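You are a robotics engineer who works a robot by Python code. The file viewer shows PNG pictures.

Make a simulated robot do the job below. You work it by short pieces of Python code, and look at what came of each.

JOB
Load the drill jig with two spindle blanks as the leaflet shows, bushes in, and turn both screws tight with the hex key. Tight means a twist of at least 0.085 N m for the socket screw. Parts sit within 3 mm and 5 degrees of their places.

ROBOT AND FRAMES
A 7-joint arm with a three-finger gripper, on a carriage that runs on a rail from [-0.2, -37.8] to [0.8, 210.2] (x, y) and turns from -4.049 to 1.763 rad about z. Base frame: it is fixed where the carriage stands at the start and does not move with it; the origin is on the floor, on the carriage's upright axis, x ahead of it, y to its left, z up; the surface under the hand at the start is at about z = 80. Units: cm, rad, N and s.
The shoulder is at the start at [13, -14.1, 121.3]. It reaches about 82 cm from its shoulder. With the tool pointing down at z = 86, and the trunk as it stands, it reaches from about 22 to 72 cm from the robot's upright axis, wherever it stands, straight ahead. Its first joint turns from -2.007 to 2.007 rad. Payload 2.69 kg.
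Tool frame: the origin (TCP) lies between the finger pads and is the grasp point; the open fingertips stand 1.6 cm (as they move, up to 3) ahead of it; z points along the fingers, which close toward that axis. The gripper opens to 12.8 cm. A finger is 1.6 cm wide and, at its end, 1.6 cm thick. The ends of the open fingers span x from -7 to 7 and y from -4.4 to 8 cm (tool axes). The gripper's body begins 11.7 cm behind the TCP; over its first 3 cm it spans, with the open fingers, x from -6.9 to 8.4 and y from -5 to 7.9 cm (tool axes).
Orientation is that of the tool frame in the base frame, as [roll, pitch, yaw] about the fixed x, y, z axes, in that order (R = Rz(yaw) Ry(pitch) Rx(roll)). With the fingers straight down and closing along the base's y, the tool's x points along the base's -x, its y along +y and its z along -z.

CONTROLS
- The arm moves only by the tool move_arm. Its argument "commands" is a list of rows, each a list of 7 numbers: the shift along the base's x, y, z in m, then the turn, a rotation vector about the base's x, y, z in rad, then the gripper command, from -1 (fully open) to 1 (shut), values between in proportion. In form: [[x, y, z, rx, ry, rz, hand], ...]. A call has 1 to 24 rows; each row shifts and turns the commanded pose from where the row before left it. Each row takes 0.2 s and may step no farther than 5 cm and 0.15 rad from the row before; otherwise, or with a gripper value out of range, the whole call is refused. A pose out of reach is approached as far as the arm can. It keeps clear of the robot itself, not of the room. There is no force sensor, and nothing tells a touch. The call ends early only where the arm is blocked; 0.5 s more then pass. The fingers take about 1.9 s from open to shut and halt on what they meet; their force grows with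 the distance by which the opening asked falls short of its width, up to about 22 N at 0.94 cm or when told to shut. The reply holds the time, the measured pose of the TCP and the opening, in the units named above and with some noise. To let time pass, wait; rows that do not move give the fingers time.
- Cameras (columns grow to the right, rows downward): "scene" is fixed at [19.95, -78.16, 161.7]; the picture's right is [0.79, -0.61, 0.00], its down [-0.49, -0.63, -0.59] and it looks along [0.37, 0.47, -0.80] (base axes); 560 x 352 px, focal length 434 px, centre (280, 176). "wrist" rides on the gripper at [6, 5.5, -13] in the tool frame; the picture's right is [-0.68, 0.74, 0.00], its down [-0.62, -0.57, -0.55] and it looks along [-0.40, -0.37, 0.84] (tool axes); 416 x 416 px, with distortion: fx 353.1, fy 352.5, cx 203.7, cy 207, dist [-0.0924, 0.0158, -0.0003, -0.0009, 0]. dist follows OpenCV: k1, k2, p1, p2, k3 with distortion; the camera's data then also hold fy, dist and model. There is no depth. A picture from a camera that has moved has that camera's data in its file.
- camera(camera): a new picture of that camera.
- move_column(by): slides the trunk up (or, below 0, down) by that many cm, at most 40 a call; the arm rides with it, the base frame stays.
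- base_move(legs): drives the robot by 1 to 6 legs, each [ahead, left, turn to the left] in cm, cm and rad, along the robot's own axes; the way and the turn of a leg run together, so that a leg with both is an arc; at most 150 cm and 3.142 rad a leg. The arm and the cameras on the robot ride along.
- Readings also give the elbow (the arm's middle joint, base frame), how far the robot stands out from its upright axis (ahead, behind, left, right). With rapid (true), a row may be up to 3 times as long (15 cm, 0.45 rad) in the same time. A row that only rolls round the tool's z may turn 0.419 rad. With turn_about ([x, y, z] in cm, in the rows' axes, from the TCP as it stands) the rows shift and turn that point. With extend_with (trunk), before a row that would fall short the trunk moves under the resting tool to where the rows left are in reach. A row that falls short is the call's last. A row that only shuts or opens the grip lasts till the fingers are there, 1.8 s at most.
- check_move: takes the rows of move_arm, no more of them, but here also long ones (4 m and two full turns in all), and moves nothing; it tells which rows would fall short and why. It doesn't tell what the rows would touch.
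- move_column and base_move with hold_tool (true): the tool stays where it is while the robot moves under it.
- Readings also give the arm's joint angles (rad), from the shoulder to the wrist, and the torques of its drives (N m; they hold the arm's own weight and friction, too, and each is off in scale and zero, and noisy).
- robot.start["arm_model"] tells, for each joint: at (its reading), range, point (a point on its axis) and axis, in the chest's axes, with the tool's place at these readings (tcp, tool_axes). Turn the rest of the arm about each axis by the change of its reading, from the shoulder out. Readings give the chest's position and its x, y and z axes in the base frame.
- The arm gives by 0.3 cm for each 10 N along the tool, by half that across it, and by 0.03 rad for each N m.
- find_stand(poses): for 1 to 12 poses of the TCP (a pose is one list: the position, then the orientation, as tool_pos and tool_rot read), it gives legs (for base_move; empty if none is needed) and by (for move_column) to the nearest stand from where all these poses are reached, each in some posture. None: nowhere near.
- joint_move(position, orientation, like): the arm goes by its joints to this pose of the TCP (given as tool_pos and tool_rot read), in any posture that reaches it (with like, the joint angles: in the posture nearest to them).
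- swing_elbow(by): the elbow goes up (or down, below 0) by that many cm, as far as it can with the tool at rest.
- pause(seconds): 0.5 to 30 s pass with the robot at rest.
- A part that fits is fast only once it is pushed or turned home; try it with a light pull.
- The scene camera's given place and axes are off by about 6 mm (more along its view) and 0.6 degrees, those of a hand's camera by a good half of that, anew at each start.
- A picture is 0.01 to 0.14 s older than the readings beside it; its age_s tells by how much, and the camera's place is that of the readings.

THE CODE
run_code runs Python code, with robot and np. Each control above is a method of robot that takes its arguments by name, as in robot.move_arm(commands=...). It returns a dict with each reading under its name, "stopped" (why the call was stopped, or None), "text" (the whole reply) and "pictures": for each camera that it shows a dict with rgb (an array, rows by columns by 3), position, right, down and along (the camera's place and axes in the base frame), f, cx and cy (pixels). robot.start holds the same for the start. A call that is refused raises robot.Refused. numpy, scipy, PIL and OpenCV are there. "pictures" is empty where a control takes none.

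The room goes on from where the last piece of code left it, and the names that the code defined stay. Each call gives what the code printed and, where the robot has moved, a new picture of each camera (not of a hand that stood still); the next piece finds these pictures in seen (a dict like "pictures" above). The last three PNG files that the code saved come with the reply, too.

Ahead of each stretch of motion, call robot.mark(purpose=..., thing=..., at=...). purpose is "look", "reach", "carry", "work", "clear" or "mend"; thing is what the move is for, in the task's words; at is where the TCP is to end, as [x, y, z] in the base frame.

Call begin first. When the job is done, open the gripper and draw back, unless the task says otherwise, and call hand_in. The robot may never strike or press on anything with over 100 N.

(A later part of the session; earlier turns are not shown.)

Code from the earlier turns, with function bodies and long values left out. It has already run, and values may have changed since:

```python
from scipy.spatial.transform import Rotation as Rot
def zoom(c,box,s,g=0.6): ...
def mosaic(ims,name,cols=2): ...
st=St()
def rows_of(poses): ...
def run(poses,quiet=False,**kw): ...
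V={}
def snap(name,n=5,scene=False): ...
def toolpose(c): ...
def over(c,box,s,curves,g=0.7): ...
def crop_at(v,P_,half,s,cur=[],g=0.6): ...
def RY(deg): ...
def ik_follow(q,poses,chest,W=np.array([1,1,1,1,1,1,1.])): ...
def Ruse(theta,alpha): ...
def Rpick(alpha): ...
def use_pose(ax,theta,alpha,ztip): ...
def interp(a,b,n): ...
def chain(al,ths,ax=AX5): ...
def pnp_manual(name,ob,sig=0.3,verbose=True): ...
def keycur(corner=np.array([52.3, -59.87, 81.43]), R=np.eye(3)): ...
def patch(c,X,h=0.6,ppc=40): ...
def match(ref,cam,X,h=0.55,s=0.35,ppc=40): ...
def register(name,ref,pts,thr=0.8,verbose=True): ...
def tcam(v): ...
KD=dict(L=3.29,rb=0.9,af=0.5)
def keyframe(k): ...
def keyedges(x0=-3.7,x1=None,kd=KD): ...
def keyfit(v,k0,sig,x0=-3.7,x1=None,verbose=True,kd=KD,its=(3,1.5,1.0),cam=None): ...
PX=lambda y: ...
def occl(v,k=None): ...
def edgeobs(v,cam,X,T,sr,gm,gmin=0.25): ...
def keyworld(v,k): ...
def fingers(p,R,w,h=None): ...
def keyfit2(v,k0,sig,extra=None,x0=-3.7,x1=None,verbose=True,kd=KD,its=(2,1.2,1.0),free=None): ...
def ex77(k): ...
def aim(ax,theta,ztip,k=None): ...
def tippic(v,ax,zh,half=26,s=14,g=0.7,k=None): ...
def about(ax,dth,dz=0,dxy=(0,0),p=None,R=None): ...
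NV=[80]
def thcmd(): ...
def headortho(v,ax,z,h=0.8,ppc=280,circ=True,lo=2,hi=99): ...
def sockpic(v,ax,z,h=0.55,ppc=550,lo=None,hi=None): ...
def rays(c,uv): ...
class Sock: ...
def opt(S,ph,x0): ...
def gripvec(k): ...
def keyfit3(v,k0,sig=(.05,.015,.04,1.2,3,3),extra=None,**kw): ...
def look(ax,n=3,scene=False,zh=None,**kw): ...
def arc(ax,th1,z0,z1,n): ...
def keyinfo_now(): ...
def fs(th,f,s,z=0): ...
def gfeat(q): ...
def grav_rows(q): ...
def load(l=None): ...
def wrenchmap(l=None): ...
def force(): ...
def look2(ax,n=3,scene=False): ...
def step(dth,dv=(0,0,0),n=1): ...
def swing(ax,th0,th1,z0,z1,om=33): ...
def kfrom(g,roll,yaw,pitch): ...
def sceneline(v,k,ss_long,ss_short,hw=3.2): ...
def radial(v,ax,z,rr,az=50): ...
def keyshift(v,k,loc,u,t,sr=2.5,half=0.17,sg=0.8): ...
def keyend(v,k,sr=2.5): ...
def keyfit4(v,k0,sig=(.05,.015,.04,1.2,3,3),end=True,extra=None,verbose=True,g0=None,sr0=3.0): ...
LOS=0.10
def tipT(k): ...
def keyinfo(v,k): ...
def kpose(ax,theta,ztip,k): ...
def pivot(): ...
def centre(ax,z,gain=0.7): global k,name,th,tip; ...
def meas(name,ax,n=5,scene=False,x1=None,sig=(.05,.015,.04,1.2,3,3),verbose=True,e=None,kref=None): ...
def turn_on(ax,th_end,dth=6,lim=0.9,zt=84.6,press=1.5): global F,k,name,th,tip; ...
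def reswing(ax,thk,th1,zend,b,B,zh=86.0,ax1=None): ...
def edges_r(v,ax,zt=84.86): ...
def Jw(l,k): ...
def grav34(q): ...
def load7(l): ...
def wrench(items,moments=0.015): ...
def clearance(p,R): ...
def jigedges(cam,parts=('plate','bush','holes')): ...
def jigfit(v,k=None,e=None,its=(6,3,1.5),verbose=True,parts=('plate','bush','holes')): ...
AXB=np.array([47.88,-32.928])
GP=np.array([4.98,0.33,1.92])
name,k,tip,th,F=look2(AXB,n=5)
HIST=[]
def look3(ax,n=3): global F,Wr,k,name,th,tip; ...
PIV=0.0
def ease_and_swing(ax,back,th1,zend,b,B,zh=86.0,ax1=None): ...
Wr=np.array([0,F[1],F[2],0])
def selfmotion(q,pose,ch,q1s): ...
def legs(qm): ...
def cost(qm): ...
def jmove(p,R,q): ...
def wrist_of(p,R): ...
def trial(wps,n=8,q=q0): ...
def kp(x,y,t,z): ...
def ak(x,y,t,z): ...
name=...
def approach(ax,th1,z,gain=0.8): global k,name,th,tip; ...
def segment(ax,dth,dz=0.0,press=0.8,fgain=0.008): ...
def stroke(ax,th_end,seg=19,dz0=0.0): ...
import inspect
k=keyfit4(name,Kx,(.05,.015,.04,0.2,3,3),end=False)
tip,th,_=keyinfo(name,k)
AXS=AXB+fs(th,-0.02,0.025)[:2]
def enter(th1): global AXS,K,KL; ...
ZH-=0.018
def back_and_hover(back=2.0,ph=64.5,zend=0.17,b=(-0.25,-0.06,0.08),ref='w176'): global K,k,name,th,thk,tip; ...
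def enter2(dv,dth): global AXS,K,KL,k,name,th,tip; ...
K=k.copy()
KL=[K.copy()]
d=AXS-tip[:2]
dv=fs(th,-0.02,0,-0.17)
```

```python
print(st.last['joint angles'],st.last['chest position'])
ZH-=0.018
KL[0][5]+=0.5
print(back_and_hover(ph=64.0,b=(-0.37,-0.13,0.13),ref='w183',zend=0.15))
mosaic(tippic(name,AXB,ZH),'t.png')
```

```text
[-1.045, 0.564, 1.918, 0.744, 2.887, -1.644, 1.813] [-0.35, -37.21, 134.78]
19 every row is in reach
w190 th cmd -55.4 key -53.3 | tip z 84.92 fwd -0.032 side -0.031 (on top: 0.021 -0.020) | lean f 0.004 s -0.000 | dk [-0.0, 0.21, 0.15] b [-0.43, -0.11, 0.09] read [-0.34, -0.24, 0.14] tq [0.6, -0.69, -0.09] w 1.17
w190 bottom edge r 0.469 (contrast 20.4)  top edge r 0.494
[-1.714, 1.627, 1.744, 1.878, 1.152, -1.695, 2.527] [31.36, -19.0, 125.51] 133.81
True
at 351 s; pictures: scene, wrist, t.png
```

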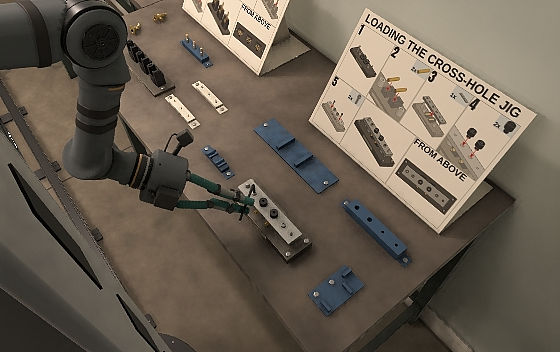

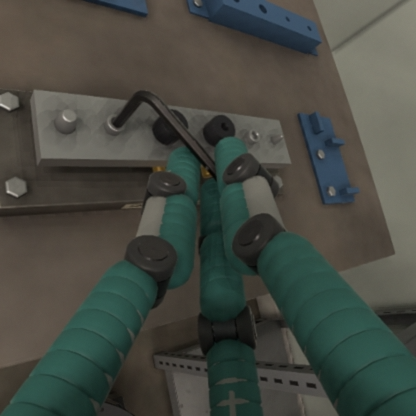

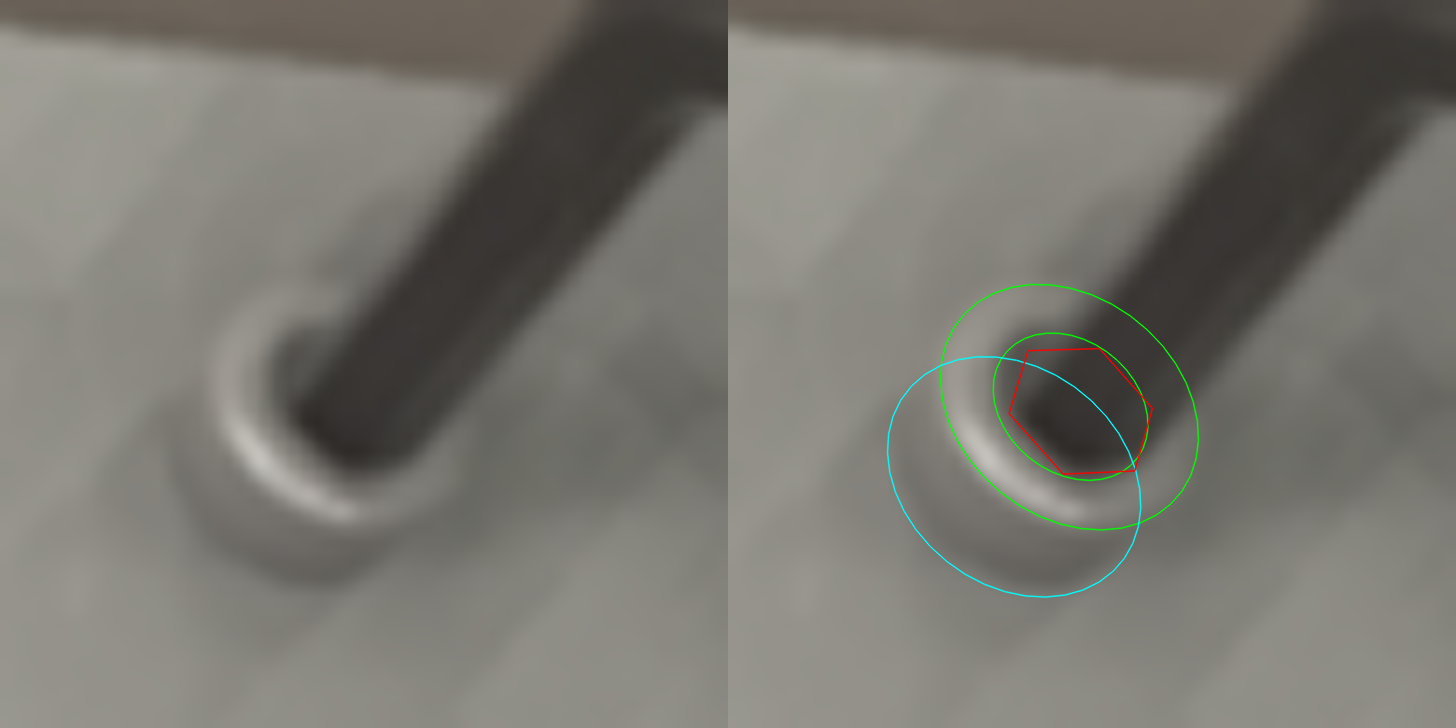

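```python
K=k.copy(); KL=[K.copy()]
dv=fs(th,-0.02,0.045,-0.27)
r=run([step(-0.4*a,dv*[a,a,b])[0] for a,b in ((1,.2),(1,.65),(1,1))],quiet=True); look3(AXB,n=4)
mosaic(tippic(name,AXB,ZH),'t.png')
```

```text
w191 cmd -56.1 key -53.3 | z 84.70 fwd -0.02 side 0.03 | yaw -0.39 pitch -0.06 | b [-0.37, -0.17, 0.13] F [-0.2, 1.4, -0.9] load [0.45, 0.19, 0.02] w 1.17
      wrench: fwd 0.0 side 1.5 up -0.8 T 0.03 ze 84.67
at 352 s; pictures: scene, wrist, t.png
```

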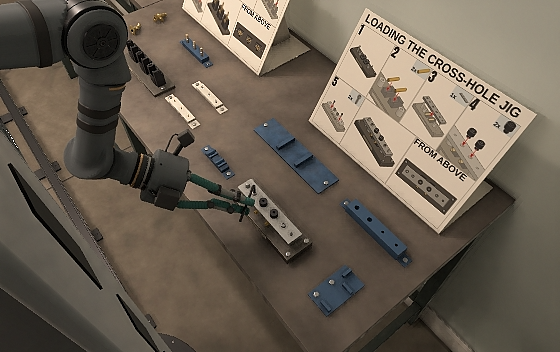

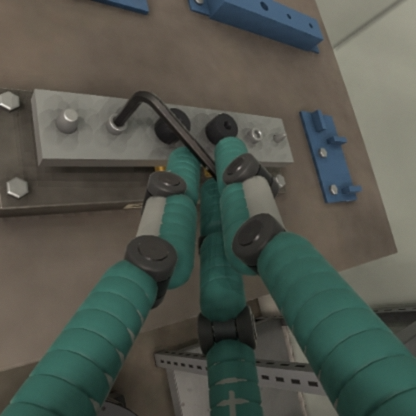

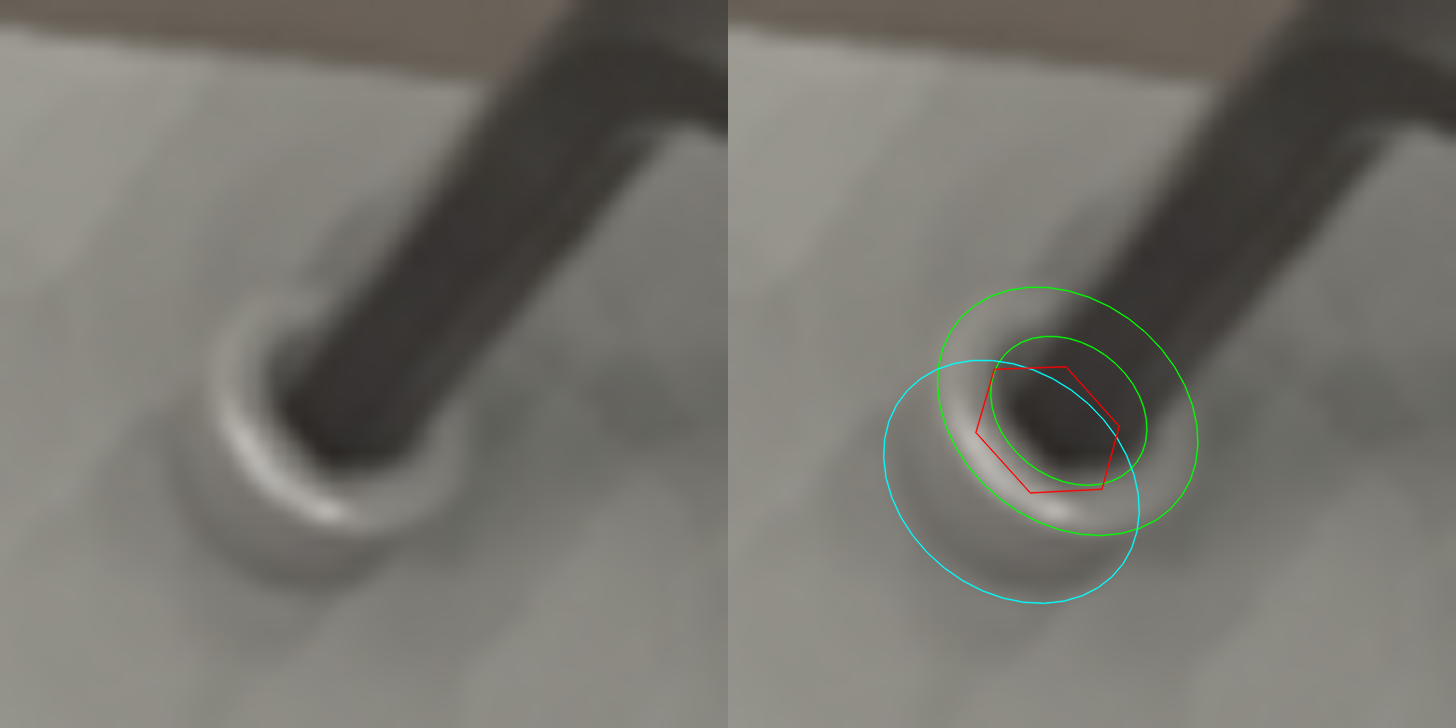

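```python
Wr[1]=F[1]=-2.5; Wr[0]=1.0
n0=len(HIST); ok=stroke(AXB,-120,19,dz0=-0.08); print(ok)
edges_r(name,AXB); print(wrench([(l,kk) for l,kk,_ in HIST[n0:]]))
mosaic(tippic(name,AXB,ZH-0.017),'t.png')
```

```text
w192 cmd -72.0 key -67.5 | z 84.70 fwd -0.02 side 0.05 | yaw -2.59 pitch -1.79 | b [-0.41, -0.32, 0.06] F [0.4, -1.3, 1.7] load [-0.47, -0.05, -0.09] w 1.17
      wrench: fwd 0.5 side -0.8 up 0.9 T -0.13 ze 84.67
w193 cmd -88.0 key -84.2 | z 84.63 fwd 0.00 side 0.03 | yaw -1.92 pitch -0.57 | b [-0.46, -0.28, 0.15] F [0.4, -4.2, 1.1] load [-1.09, -0.26, 0.06] w 1.17
      wrench: fwd 1.2 side -3.6 up 0.3 T -0.01 ze 84.63
w194 cmd -104.0 key -100.7 | z 84.58 fwd 0.07 side 0.07 | yaw -1.29 pitch -0.30 | b [-0.5, -0.26, 0.11] F [0.4, -3.5, 1.1] load [-0.93, -0.06, 0.01] w 1.2
      wrench: fwd 0.4 side -3.5 up 0.7 T -0.04 ze 84.69
w195 cmd -120.0 key -116.0 | z 84.67 fwd 0.04 side 0.08 | yaw -1.43 pitch -0.62 | b [-0.54, -0.28, 0.21] F [0.3, -3.2, 0.5] load [-0.89, -0.08, 0.04] w 1.2
      wrench: fwd -1.3 side -3.9 up 1.5 T -0.01 ze 84.72
True
w195 bottom edge r 0.465 (contrast 20.3)  top edge r 0.499
(array([-0.02, -2.94,  0.85, -0.05]), array([0.3 , 0.23, 0.31, 0.04]))
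at 356 s; pictures: scene, wrist, t.png
```

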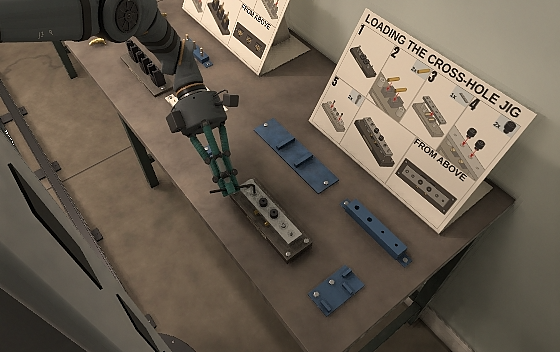

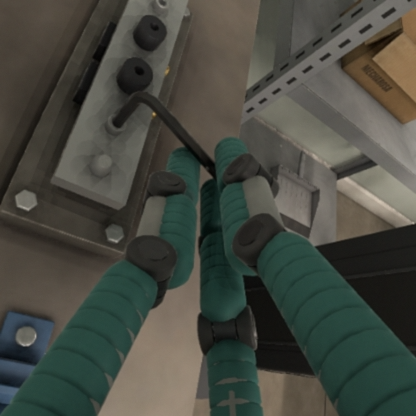

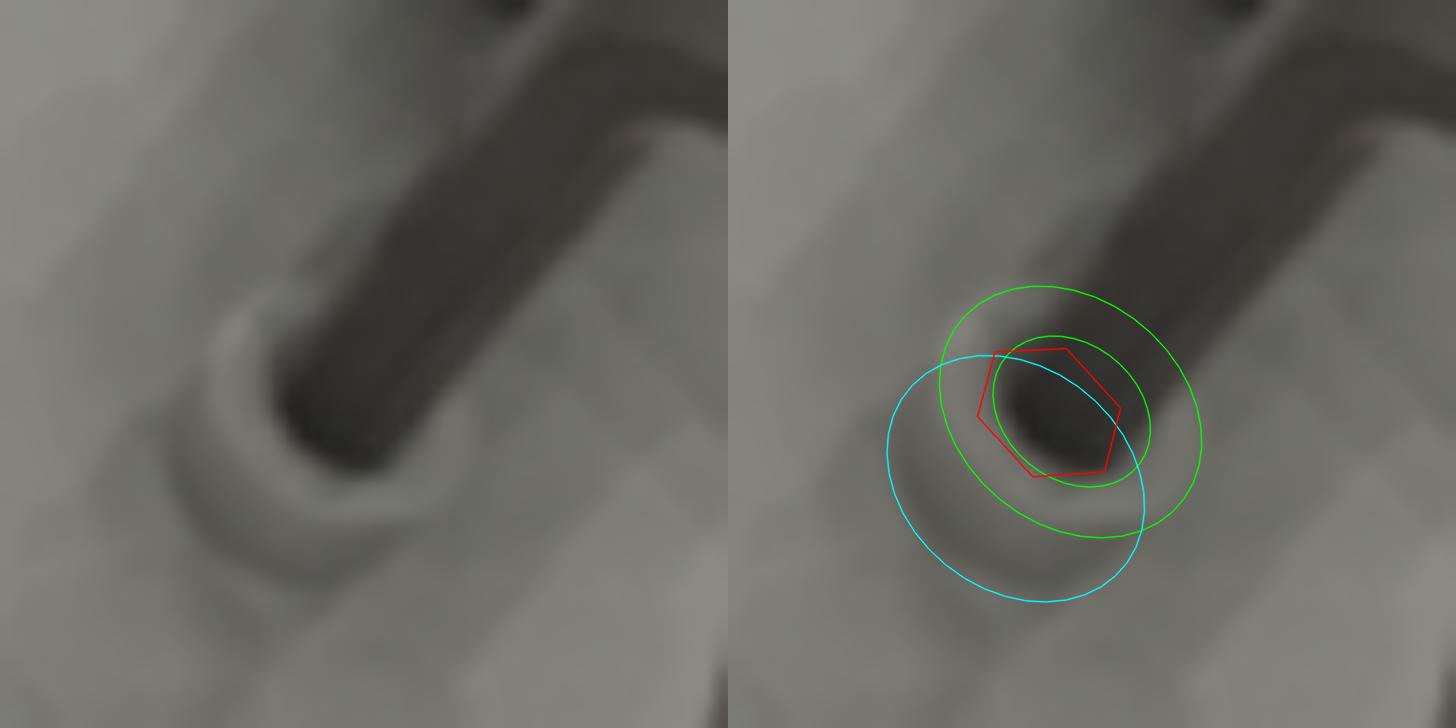

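```python
print(st.last['joint angles'],st.last['chest position'],KL[0].round(2),K.round(2))
ZH-=0.015
KL[0][4]+=0.6; KL[0][5]+=0.4
print(back_and_hover(ph=63.5,b=(-0.44,-0.15,0.13),ref='w190',zend=0.15))
mosaic(tippic(name,AXB,ZH),'t.png')
```

```text
[-1.112, 0.663, 1.869, 0.806, 2.85, -1.599, 1.784] [-0.31, -37.08, 134.26] [ 4.84  0.42  2.94 31.69 10.36  5.38] [ 4.83  0.42  3.05 31.69 11.79  6.  ]
19 every row is in reach
w196 th cmd -54.9 key -60.2 | tip z 84.59 fwd 0.839 side 0.018 (on top: 0.666 -0.038) | lean f 0.005 s -0.071 | dk [0.02, 7.4, 4.15] b [-0.39, -0.29, 0.14] read [-0.44, -0.44, 0.16] tq [0.46, -1.05, -0.03] w 1.17
w196 bottom edge r 0.477 (contrast 24.5)  top edge r 0.503
[-1.721, 1.642, 1.758, 1.843, 1.136, -1.665, 2.499] [31.08, -19.67, 125.79] 134.53
False
at 360 s; pictures: scene, wrist, t.png
```

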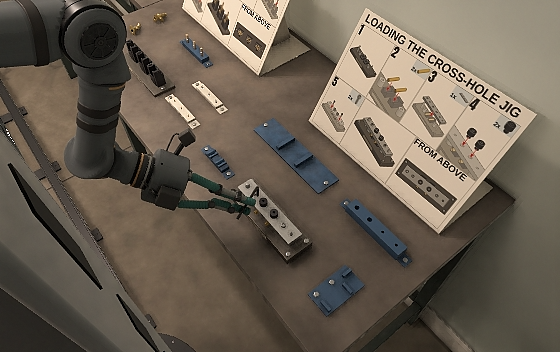

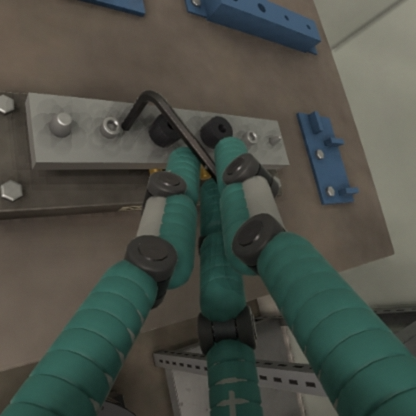

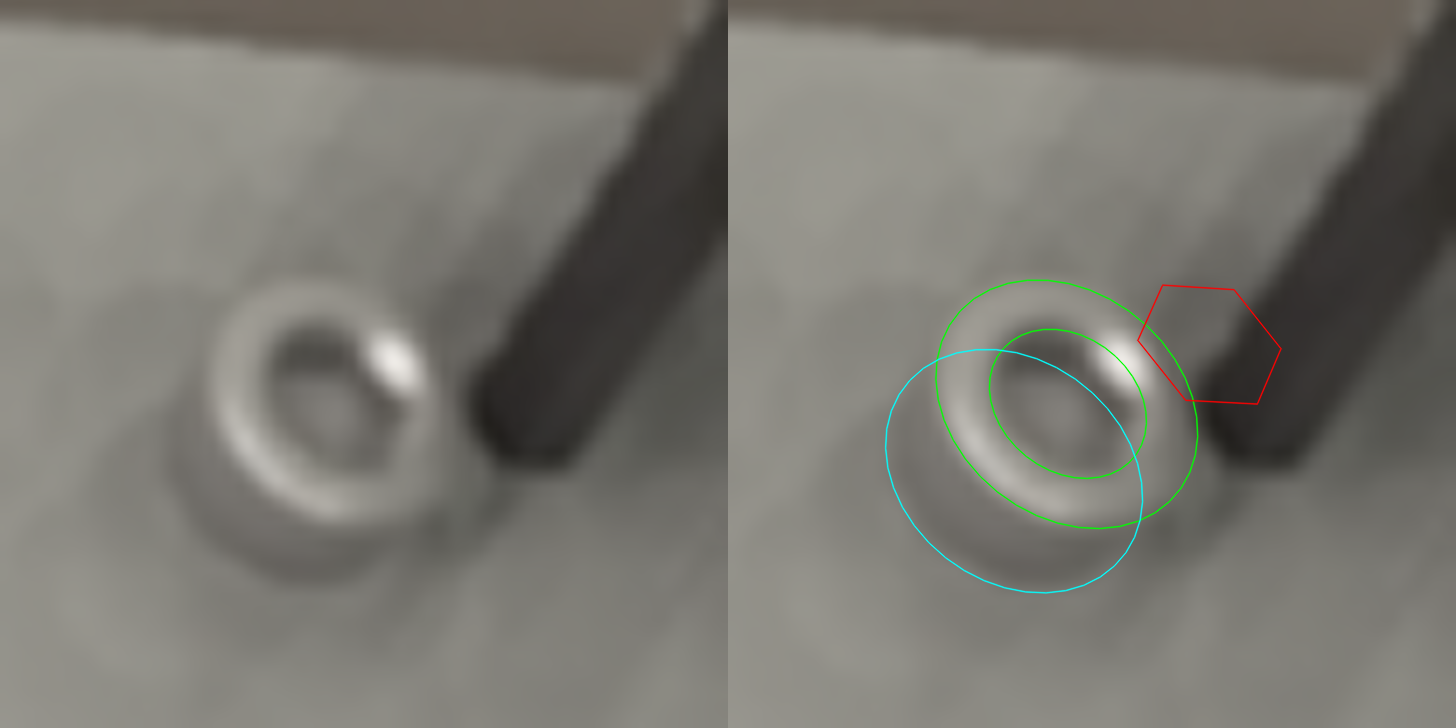

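```python
print(force(),load(),k,KD,LOS,PIV)
```

```text
[ 0.13 -0.23  0.66] [-0.09 -0.04 -0.06] [ 4.86  0.43  3.76 31.71 18.36  9.94] {'L': 3.29, 'rb': 0.9, 'af': 0.5} 0.1 0.0
at 360 s; pictures: none, as the robot has not moved
```

```python
snap('w197',8,True); name='w197'; NV[0]=197
best=[]
for roll0 in (26,31.7,37):
  for yaw0,pit0 in ((20,12),(23,13)):
    kk=kfrom(GP,roll0,yaw0,pit0)
    for i in range(3): kk=keyfit4(name,kk,(.08,.03,.08,4,5,5),end=True,verbose=(i==2),sr0=4)
    best.append(kk)
def keyover(v,k,box=(100,70,240,190),s=7):
    c0,R=keyframe(k); return over(tcam(v),box,s,keycur(c0,R))
mosaic([zoom(tcam(name),(100,70,240,190),7,0.7),keyover(name,best[2])],'t.png')
```

```text
w197 k [4.6, 0.39, 3.81, 30.39, 19.86, 10.72] grip [4.98, 0.32, 1.9] tip [4.002, -2.456, 5.356] res [-0.3, -0.0, 0.1, 0.1, 0.1, -0.1, -0.0, 0.0, 0.0, 0.0, -0.0, -0.0]
w197 k [4.6, 0.38, 3.82, 30.4, 19.86, 10.78] grip [4.99, 0.32, 1.9] tip [4.0, -2.458, 5.361] res [-0.4, 0.0, 0.1, 0.1, 0.1, -0.1, -0.0, 0.0, 0.0, 0.0, -0.0, -0.0]
w197 k [4.6, 0.39, 3.82, 30.36, 19.9, 10.75] grip [4.99, 0.32, 1.9] tip [4.001, -2.458, 5.359] res [-0.3, 0.0, 0.1, 0.1, 0.1, -0.1, -0.0, 0.0, 0.0, 0.0, -0.0, -0.0]
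w197 k [4.6, 0.38, 3.82, 30.38, 19.89, 10.79] grip [4.99, 0.32, 1.9] tip [4.0, -2.459, 5.362] res [-0.4, 0.0, 0.1, 0.1, 0.1, -0.1, -0.0, 0.0, 0.0, 0.0, -0.0, -0.0]
code156:23: RuntimeWarning: invalid value encountered in scalar divide
  return uc+(m@s[6:-6])/m.sum()*tt,tt,G[j]
w197 k [4.6, 0.39, 3.81, 30.4, 19.83, 10.73] grip [4.98, 0.32, 1.9] tip [4.002, -2.456, 5.355] res [-0.3, 0.0, 0.1, 0.1, 0.1, -0.1, -0.0, -0.0, 0.0, -0.0, -0.0, -0.0]
w197 k [4.39, 0.43, 3.54, 32.0, 17.86, 9.69] grip [4.68, 0.33, 1.92] tip [3.841, -2.368, 5.183] res [-0.1, 0.1, 0.1, 0.1, 0.0, -0.2, 0.1, 0.1, -0.1, -0.2, -0.1, 0.0]
at 360 s; pictures: t.png
```

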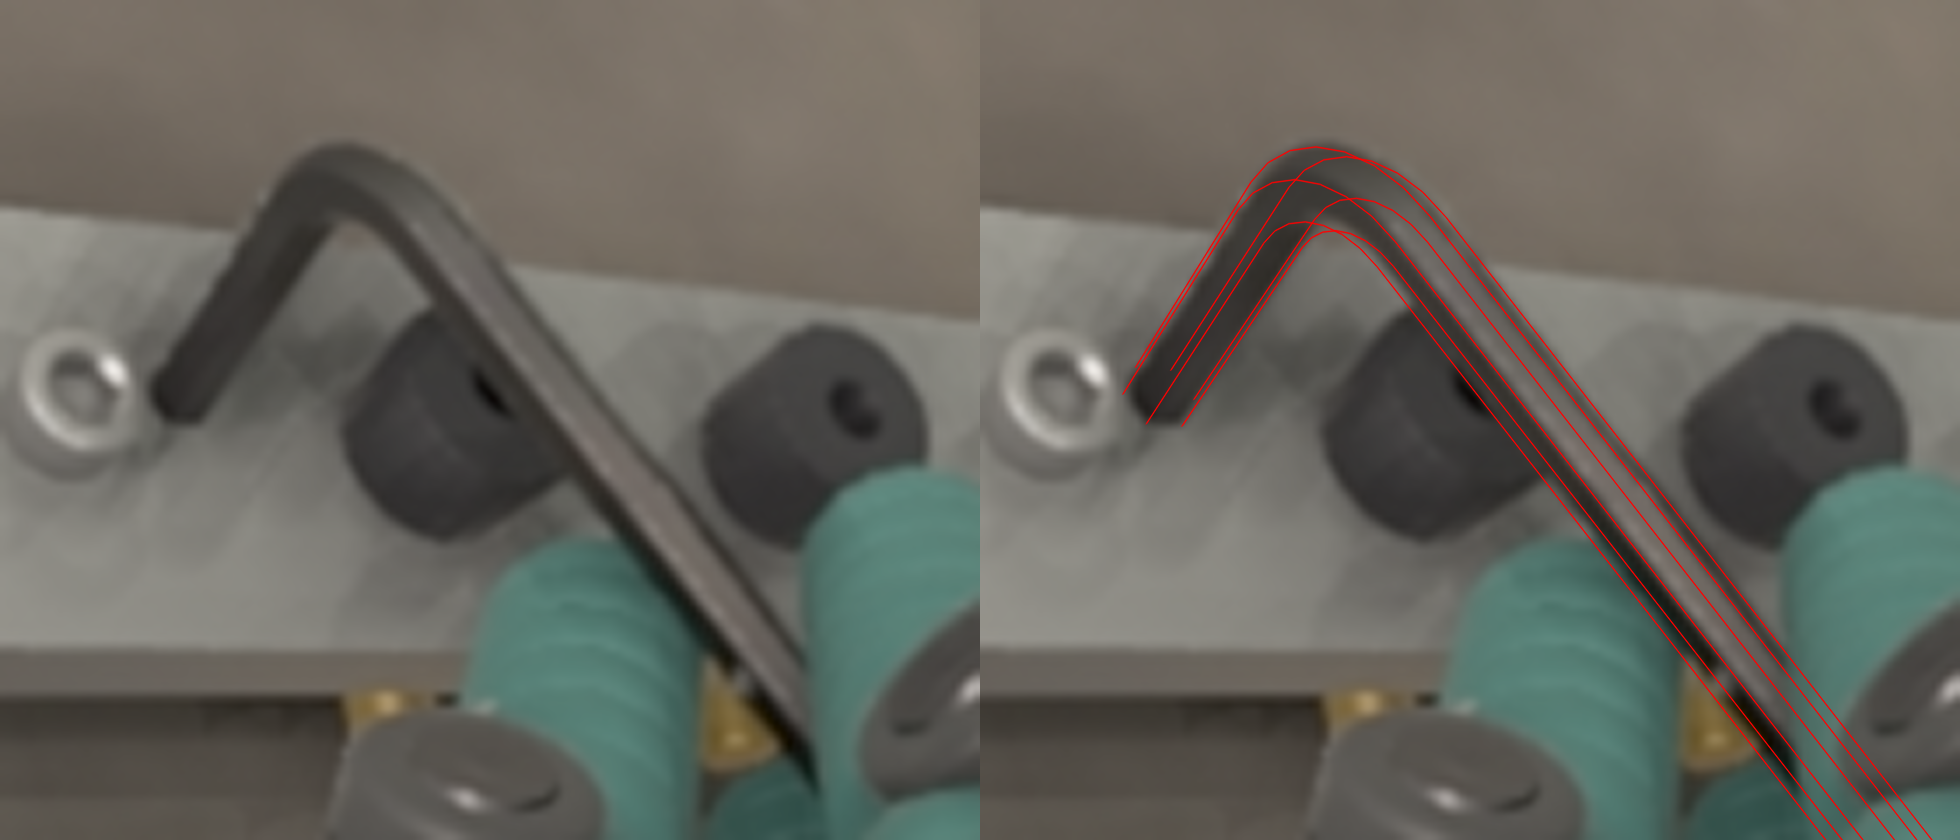

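```python
k=best[2].copy()
c=V[name]; p,R=toolpose(c); Rg=st.B@st.R; pg=st.p+st.b; Q=Rg@R.T; o=c['position']
e0=np.r_[pg-o-Q@(p-o),Rot.from_matrix(Q).as_rotvec()]
p,R=jigfit(name,k,e0,its=(4.5,2.5,1.5,1.2),verbose=True)
st.b=p-st.p; st.B=R@st.R.T; st.ap,st.aR=p,R
ims=[]
for kk in (best[2],best[5]):
    cw,Rw=keyworld(name,kk); tip,th,_=keyinfo(name,kk); print(tip.round(2),th,cw.round(2))
    ims.append(crop_at(name+'s',cw-Rw[:,0]*2.5+[0,0,-1],26,16,[np.array([cw-Rw[:,0]*9.2,cw,cw+Rw[:,1]*3.29])]))
ims.append(crop_at(name+'s',cw-Rw[:,0]*2.5+[0,0,-1],26,16,[]))
mosaic(ims,'t.png',3)
print([v for v in V if v.endswith('s')][-8:])
```

```text
w197 at [ 42.65 -35.    88.87] e [-0.187, 0.24, -0.128, 0.005, 0.001, -0.002] {'BH2': (10, 0.03), 'BH3': (12, 0.11), 'BH4': (12, 0.03), 'bush1': (11, -0.15), 'x+1': (45, -0.11), 'x-1': (19, 0.12), 'y1': (16, 0.13)} {'K1': [0.3, -0.1], 'K2': [-0.0, -0.2], 'pin1': [-0.0, -0.2]}
[ 48.07 -33.82  84.5 ] -61.464013956220484 [ 48.39 -33.76  87.7 ]
[ 47.87 -33.88  84.65] -59.713902755405684 [ 48.08 -33.79  87.86]
['w105s', 'w125s', 'w126s', 'w142s', 'w143s', 'w151s', 'w160s', 'w197s']
at 360 s; pictures: none, as the robot has not moved
```

View t.png

```text
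The path t.png is not an absolute path, it should start with `/`. Maybe you meant /t.png?
```

```python
import os; print(os.getcwd())
kk=V['w160']['k']; cw,Rw=keyworld('w160',kk)
ims2=[crop_at('w160s',cw-Rw[:,0]*2.5+[0,0,-1],26,16,[np.array([cw-Rw[:,0]*9.2,cw,cw+Rw[:,1]*3.29])])]
mosaic(ims+ims2,'t2.png',2)
```

```text
/workdir/runs/start0
at 360 s; pictures: t2.png
```

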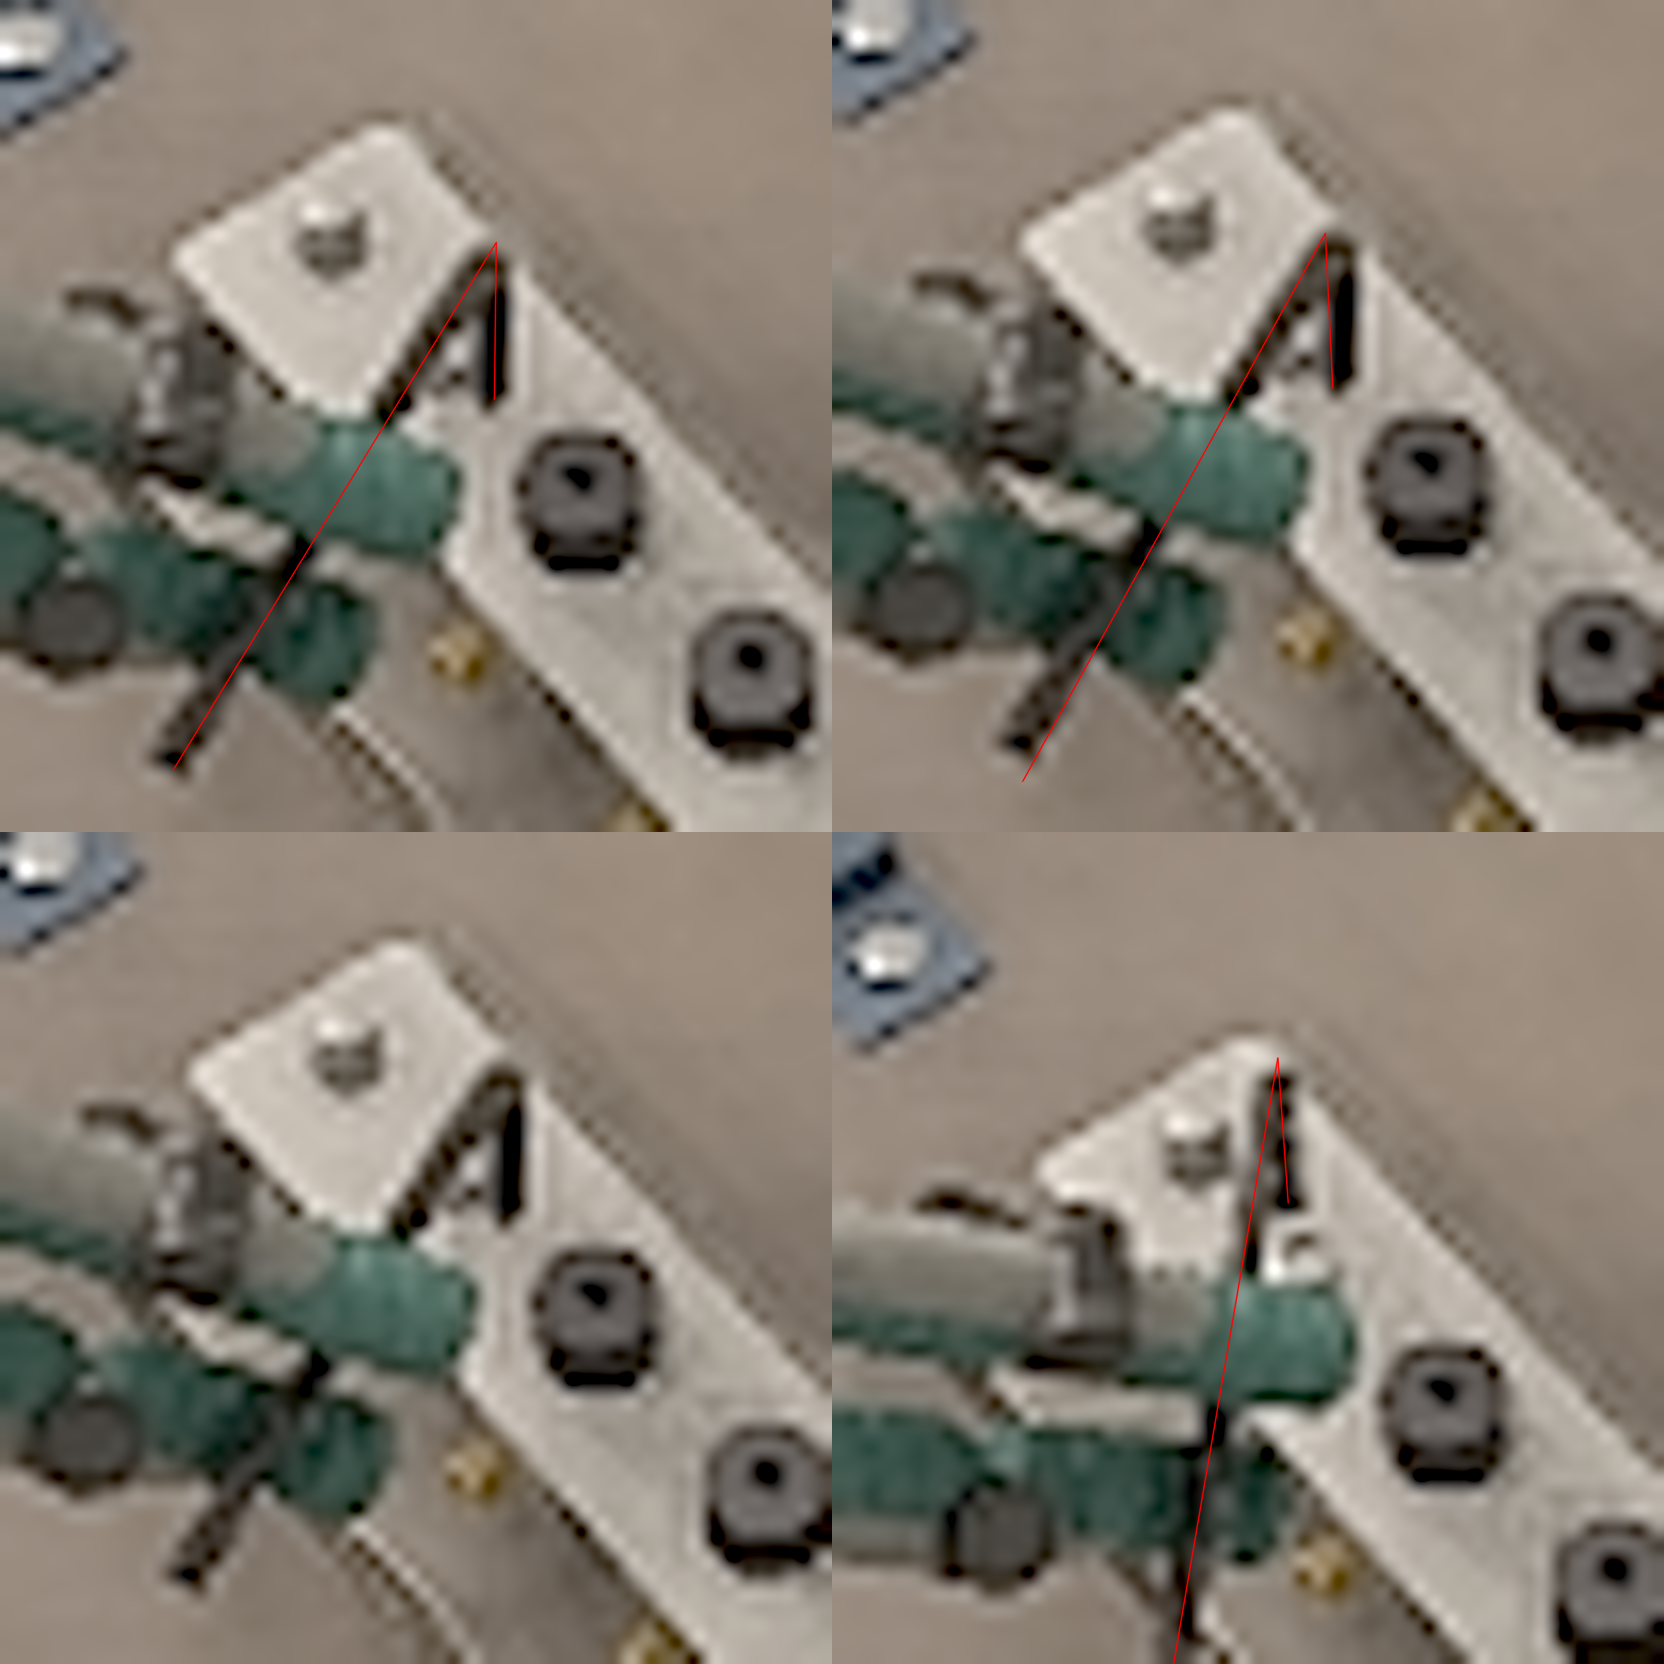

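```python
ex,ob=sceneline(name,best[2],[-1.4,-1.9,-2.3,-8.0,-8.4,-8.8],[1.6,2.0,2.4,2.8])
print(ex(best[2]).round(1))
k2=keyfit4(name,best[2],(.06,.02,.05,2,3,3),end=True,extra=ex); print(ex(k2).round(1))
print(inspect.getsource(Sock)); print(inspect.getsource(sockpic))
for t in (-52,-70,-90,-105,-120):
    for kk,lab in ((V['w191']['k'],'old'),(best[2],'new')):
        p,R=kpose(AXB,t,84.58,kk); print(t,lab,p.round(2),'z axis',R[:,2].round(2),np.round(clearance(p,R),2))
```

```text
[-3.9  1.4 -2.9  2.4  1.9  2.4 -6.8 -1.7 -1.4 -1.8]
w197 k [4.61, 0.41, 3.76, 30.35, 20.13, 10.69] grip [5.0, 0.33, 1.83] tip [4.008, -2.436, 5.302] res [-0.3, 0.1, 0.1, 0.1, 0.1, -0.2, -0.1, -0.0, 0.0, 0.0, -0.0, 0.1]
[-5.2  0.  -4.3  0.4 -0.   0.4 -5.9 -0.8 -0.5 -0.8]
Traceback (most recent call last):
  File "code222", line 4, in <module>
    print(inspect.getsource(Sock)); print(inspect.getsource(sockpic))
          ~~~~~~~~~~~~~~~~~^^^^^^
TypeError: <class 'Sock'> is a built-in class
at 360 s; pictures: none, as the robot has not moved
```

```python
for t in (-52,-70,-90,-105,-120):
    for kk,lab in ((V['w191']['k'],'old'),(best[2],'new')):
        p,R=kpose(AXB,t,84.58,kk); print(t,lab,p.round(2),'z axis',R[:,2].round(2),np.round(clearance(p,R),2))
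V[name]['k']=best[2]
mosaic([sockpic(name,AXB,84.80),sockpic('w160',AXB,84.88)],'t3.png')
print(V['w160']['k'],keyinfo('w160',V['w160']['k'])[:2],keyinfo('w162',V['w162']['k'])[:2])
```

```text
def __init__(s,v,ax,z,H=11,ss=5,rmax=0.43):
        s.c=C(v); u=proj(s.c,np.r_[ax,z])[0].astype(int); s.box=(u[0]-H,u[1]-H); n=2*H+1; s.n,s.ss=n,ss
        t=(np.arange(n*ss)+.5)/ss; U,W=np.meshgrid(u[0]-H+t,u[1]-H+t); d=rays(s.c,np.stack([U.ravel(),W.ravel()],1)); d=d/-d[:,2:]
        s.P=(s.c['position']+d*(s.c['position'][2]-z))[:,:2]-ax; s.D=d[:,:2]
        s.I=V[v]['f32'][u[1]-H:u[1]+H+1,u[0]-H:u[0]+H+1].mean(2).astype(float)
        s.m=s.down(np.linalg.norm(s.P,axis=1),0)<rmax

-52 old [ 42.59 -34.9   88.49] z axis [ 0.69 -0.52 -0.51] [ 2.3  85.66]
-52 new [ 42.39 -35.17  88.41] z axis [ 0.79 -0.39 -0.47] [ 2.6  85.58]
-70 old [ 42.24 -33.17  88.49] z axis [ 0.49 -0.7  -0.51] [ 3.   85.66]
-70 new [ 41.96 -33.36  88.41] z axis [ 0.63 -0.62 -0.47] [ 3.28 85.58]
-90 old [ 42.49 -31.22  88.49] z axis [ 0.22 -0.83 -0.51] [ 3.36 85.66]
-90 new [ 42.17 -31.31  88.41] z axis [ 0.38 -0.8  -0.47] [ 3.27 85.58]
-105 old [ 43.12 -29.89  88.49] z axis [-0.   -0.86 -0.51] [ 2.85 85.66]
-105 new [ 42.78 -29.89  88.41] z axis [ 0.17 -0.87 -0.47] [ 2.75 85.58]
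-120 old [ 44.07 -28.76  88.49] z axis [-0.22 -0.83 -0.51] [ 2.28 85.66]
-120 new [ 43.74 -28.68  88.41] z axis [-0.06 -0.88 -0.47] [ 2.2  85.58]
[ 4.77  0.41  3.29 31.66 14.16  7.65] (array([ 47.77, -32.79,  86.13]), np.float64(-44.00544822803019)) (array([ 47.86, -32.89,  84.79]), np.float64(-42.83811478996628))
at 360 s; pictures: t3.png
```

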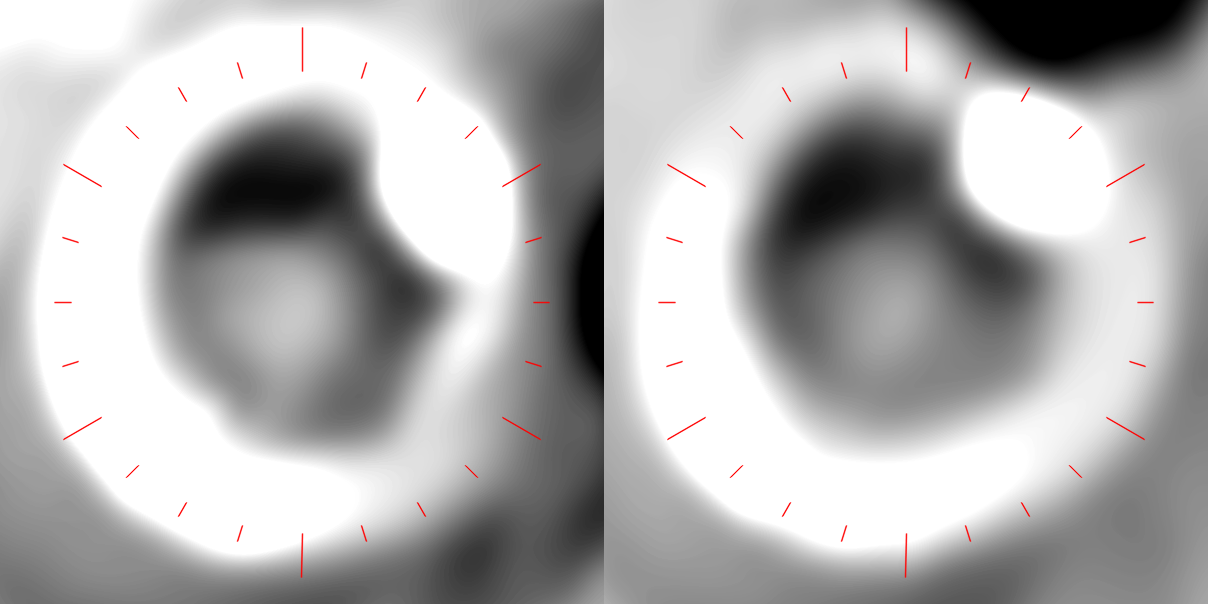

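```python
for v,z in (('w197',84.84),('w160',84.92)):
    S_=Sock(v,AXB,z)
    out=[]
    for ph in range(0,60,4):
        out.append(min(S_.fit(ph,dx,dy) for dx in (-.015,0.015) for dy in (-.015,0.015)))
    print(v,np.round(out,2).tolist(),'best',4*int(np.argmin(out)))
Kn=best[2].copy(); Kn[3]=30.6
Kn=keyfit4(name,Kn,(.05,.015,.04,0.2,3,3),end=False)
print(Kn)
```

```text
w197 [17.5, 17.67, 17.47, 17.04, 16.28, 14.94, 13.83, 12.24, 11.38, 10.56, 11.33, 13.02, 14.66, 16.0, 16.87] best 36
w160 [16.27, 17.41, 18.18, 18.57, 18.58, 18.32, 17.78, 16.87, 15.45, 14.05, 12.51, 12.0, 11.89, 13.06, 14.61] best 48
w197 k [4.6, 0.38, 3.81, 30.6, 19.62, 10.79] grip [4.98, 0.32, 1.91] tip [4.001, -2.452, 5.36] res [-0.4, -0.0, 0.1, 0.1, 0.1, -0.1, -0.0, 0.0, 0.0, 0.0, -0.0]
[ 4.6   0.38  3.81 30.6  19.62 10.79]
at 360 s; pictures: none, as the robot has not moved
```

```python
K=Kn.copy(); KL=[K.copy()]; ZH=84.84
p1,R1=aim(AXB,-53.5,85.45); p2,R2=aim(AXB+fs(-53.5,-0.03,0.03)[:2],-53.5,ZH+0.16)
P_=[(st.p+[0,0,0.45],st.R,0.0),(st.p+[0,0,0.95],st.R,0.0)]
seg=interp((P_[-1][0],st.R),(p1,R1),3); P_+=[(a,b,0.0) for a,b in seg]+[(p1+(p2-p1)*t,R2,0.0) for t in (0.6,1)]
print([ (a+st.b+st.B@b@tipT(K)).round(2).tolist() for a,b,_ in P_])
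txt=robot.check_move(commands=rows_of(P_))['text']; print(txt[:100])
if txt.startswith('every'):
    robot.mark(purpose='mend',thing='hex key, shifted in the grip, back over the near screw',at=[float(x) for x in (p2+st.b).round(1)])
    r=run(P_,quiet=True); name,k,tip,th=look(AXB,n=6,scene=True,sig=(.05,.015,.04,0.2,3,3),x1=2.6); edges_r(name,AXB); print(r['joint angles'],r['elbow'],r['chest position'][2],force())
    mosaic(tippic(name,AXB,ZH),'t.png')
```

```text
[[48.07, -33.82, 84.96], [48.07, -33.82, 85.46], [48.03, -33.52, 85.45], [47.96, -33.23, 85.45], [47.88, -32.93, 85.45], [47.88, -32.9, 85.18], [47.89, -32.89, 85.0]]
every row is in reach
w198 th cmd -55.6 key -53.4 | tip z 84.95 fwd -0.082 side 0.069 (on top: -0.003 0.103) | lean f -0.002 s -0.001 | dk [-0.0, 0.02, -0.29] b [-0.36, -0.24, 0.09] read [-0.18, -0.23, 0.2] tq [0.38, -1.04, -0.03] w 1.17
w198 bottom edge r 0.476 (contrast 20.8)  top edge r 0.513
[-1.735, 1.829, 1.805, 1.906, 0.993, -1.97, 2.627] [30.36, -24.7, 123.46] 133.7 [ 0.13 -0.11  0.66]
at 362 s; pictures: scene, wrist, t.png
```

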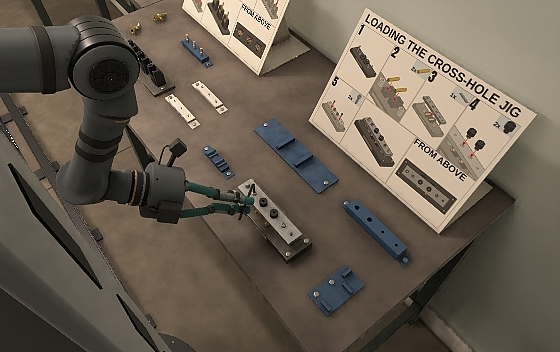

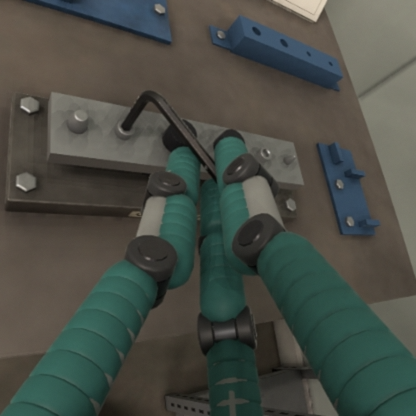

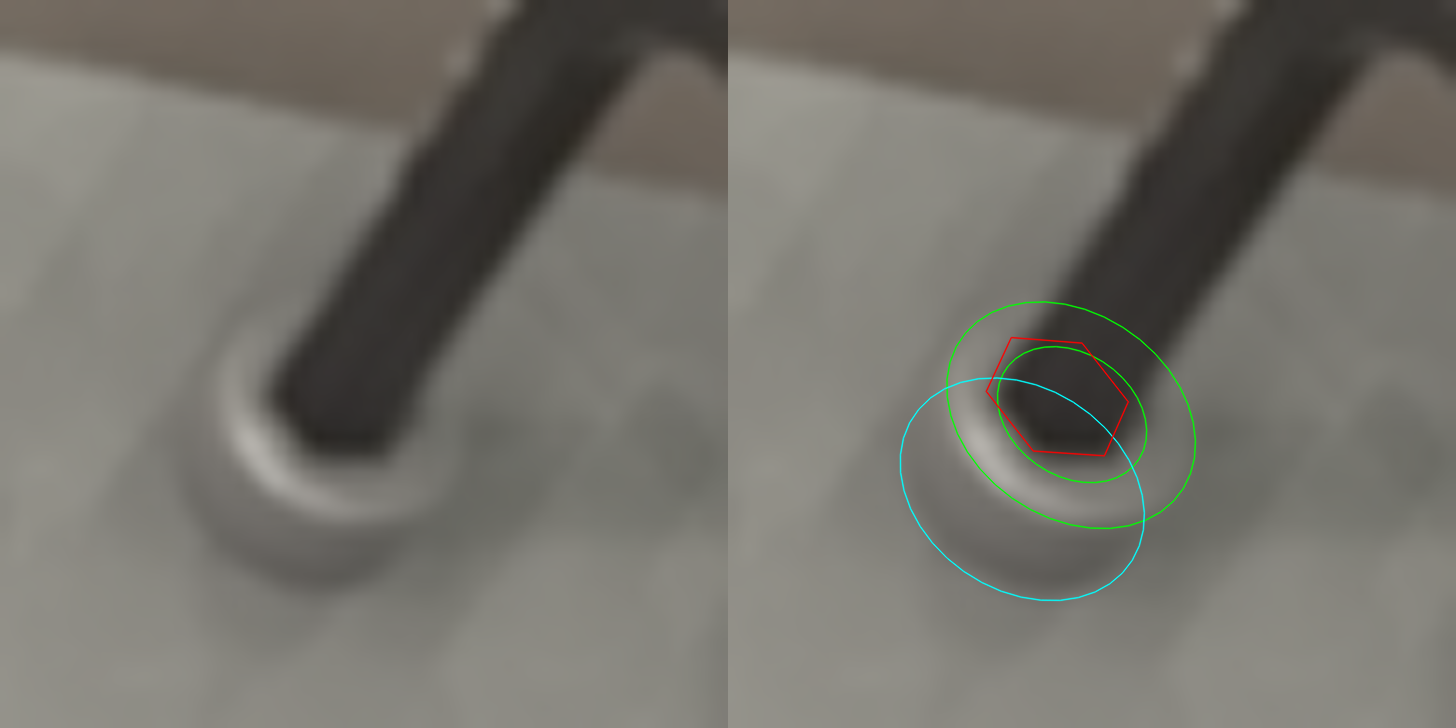

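```python
K=k.copy(); KL=[K.copy()]
robot.mark(purpose='work',thing='hex key in the near screw',at=[float(x) for x in kpose(AXB,-53.5,ZH-0.25,K)[0].round(1)])
dv=fs(th,0.03,-0.035,-0.27)
r=run([step(0,dv*[a,a,b])[0] for a,b in ((1,.25),(1,.65),(1,1))],quiet=True); look3(AXB,n=4)
mosaic(tippic(name,AXB,ZH),'t.png')
```

```text
w199 cmd -55.6 key -53.5 | z 84.76 fwd -0.02 side 0.02 | yaw 0.18 pitch -0.02 | b [-0.37, -0.27, 0.17] F [0.2, 0.4, 1.1] load [0.04, 0.18, -0.08] w 1.17
      wrench: fwd 0.1 side 0.6 up 0.6 T -0.09 ze 84.74
at 362 s; pictures: scene, wrist, t.png
```

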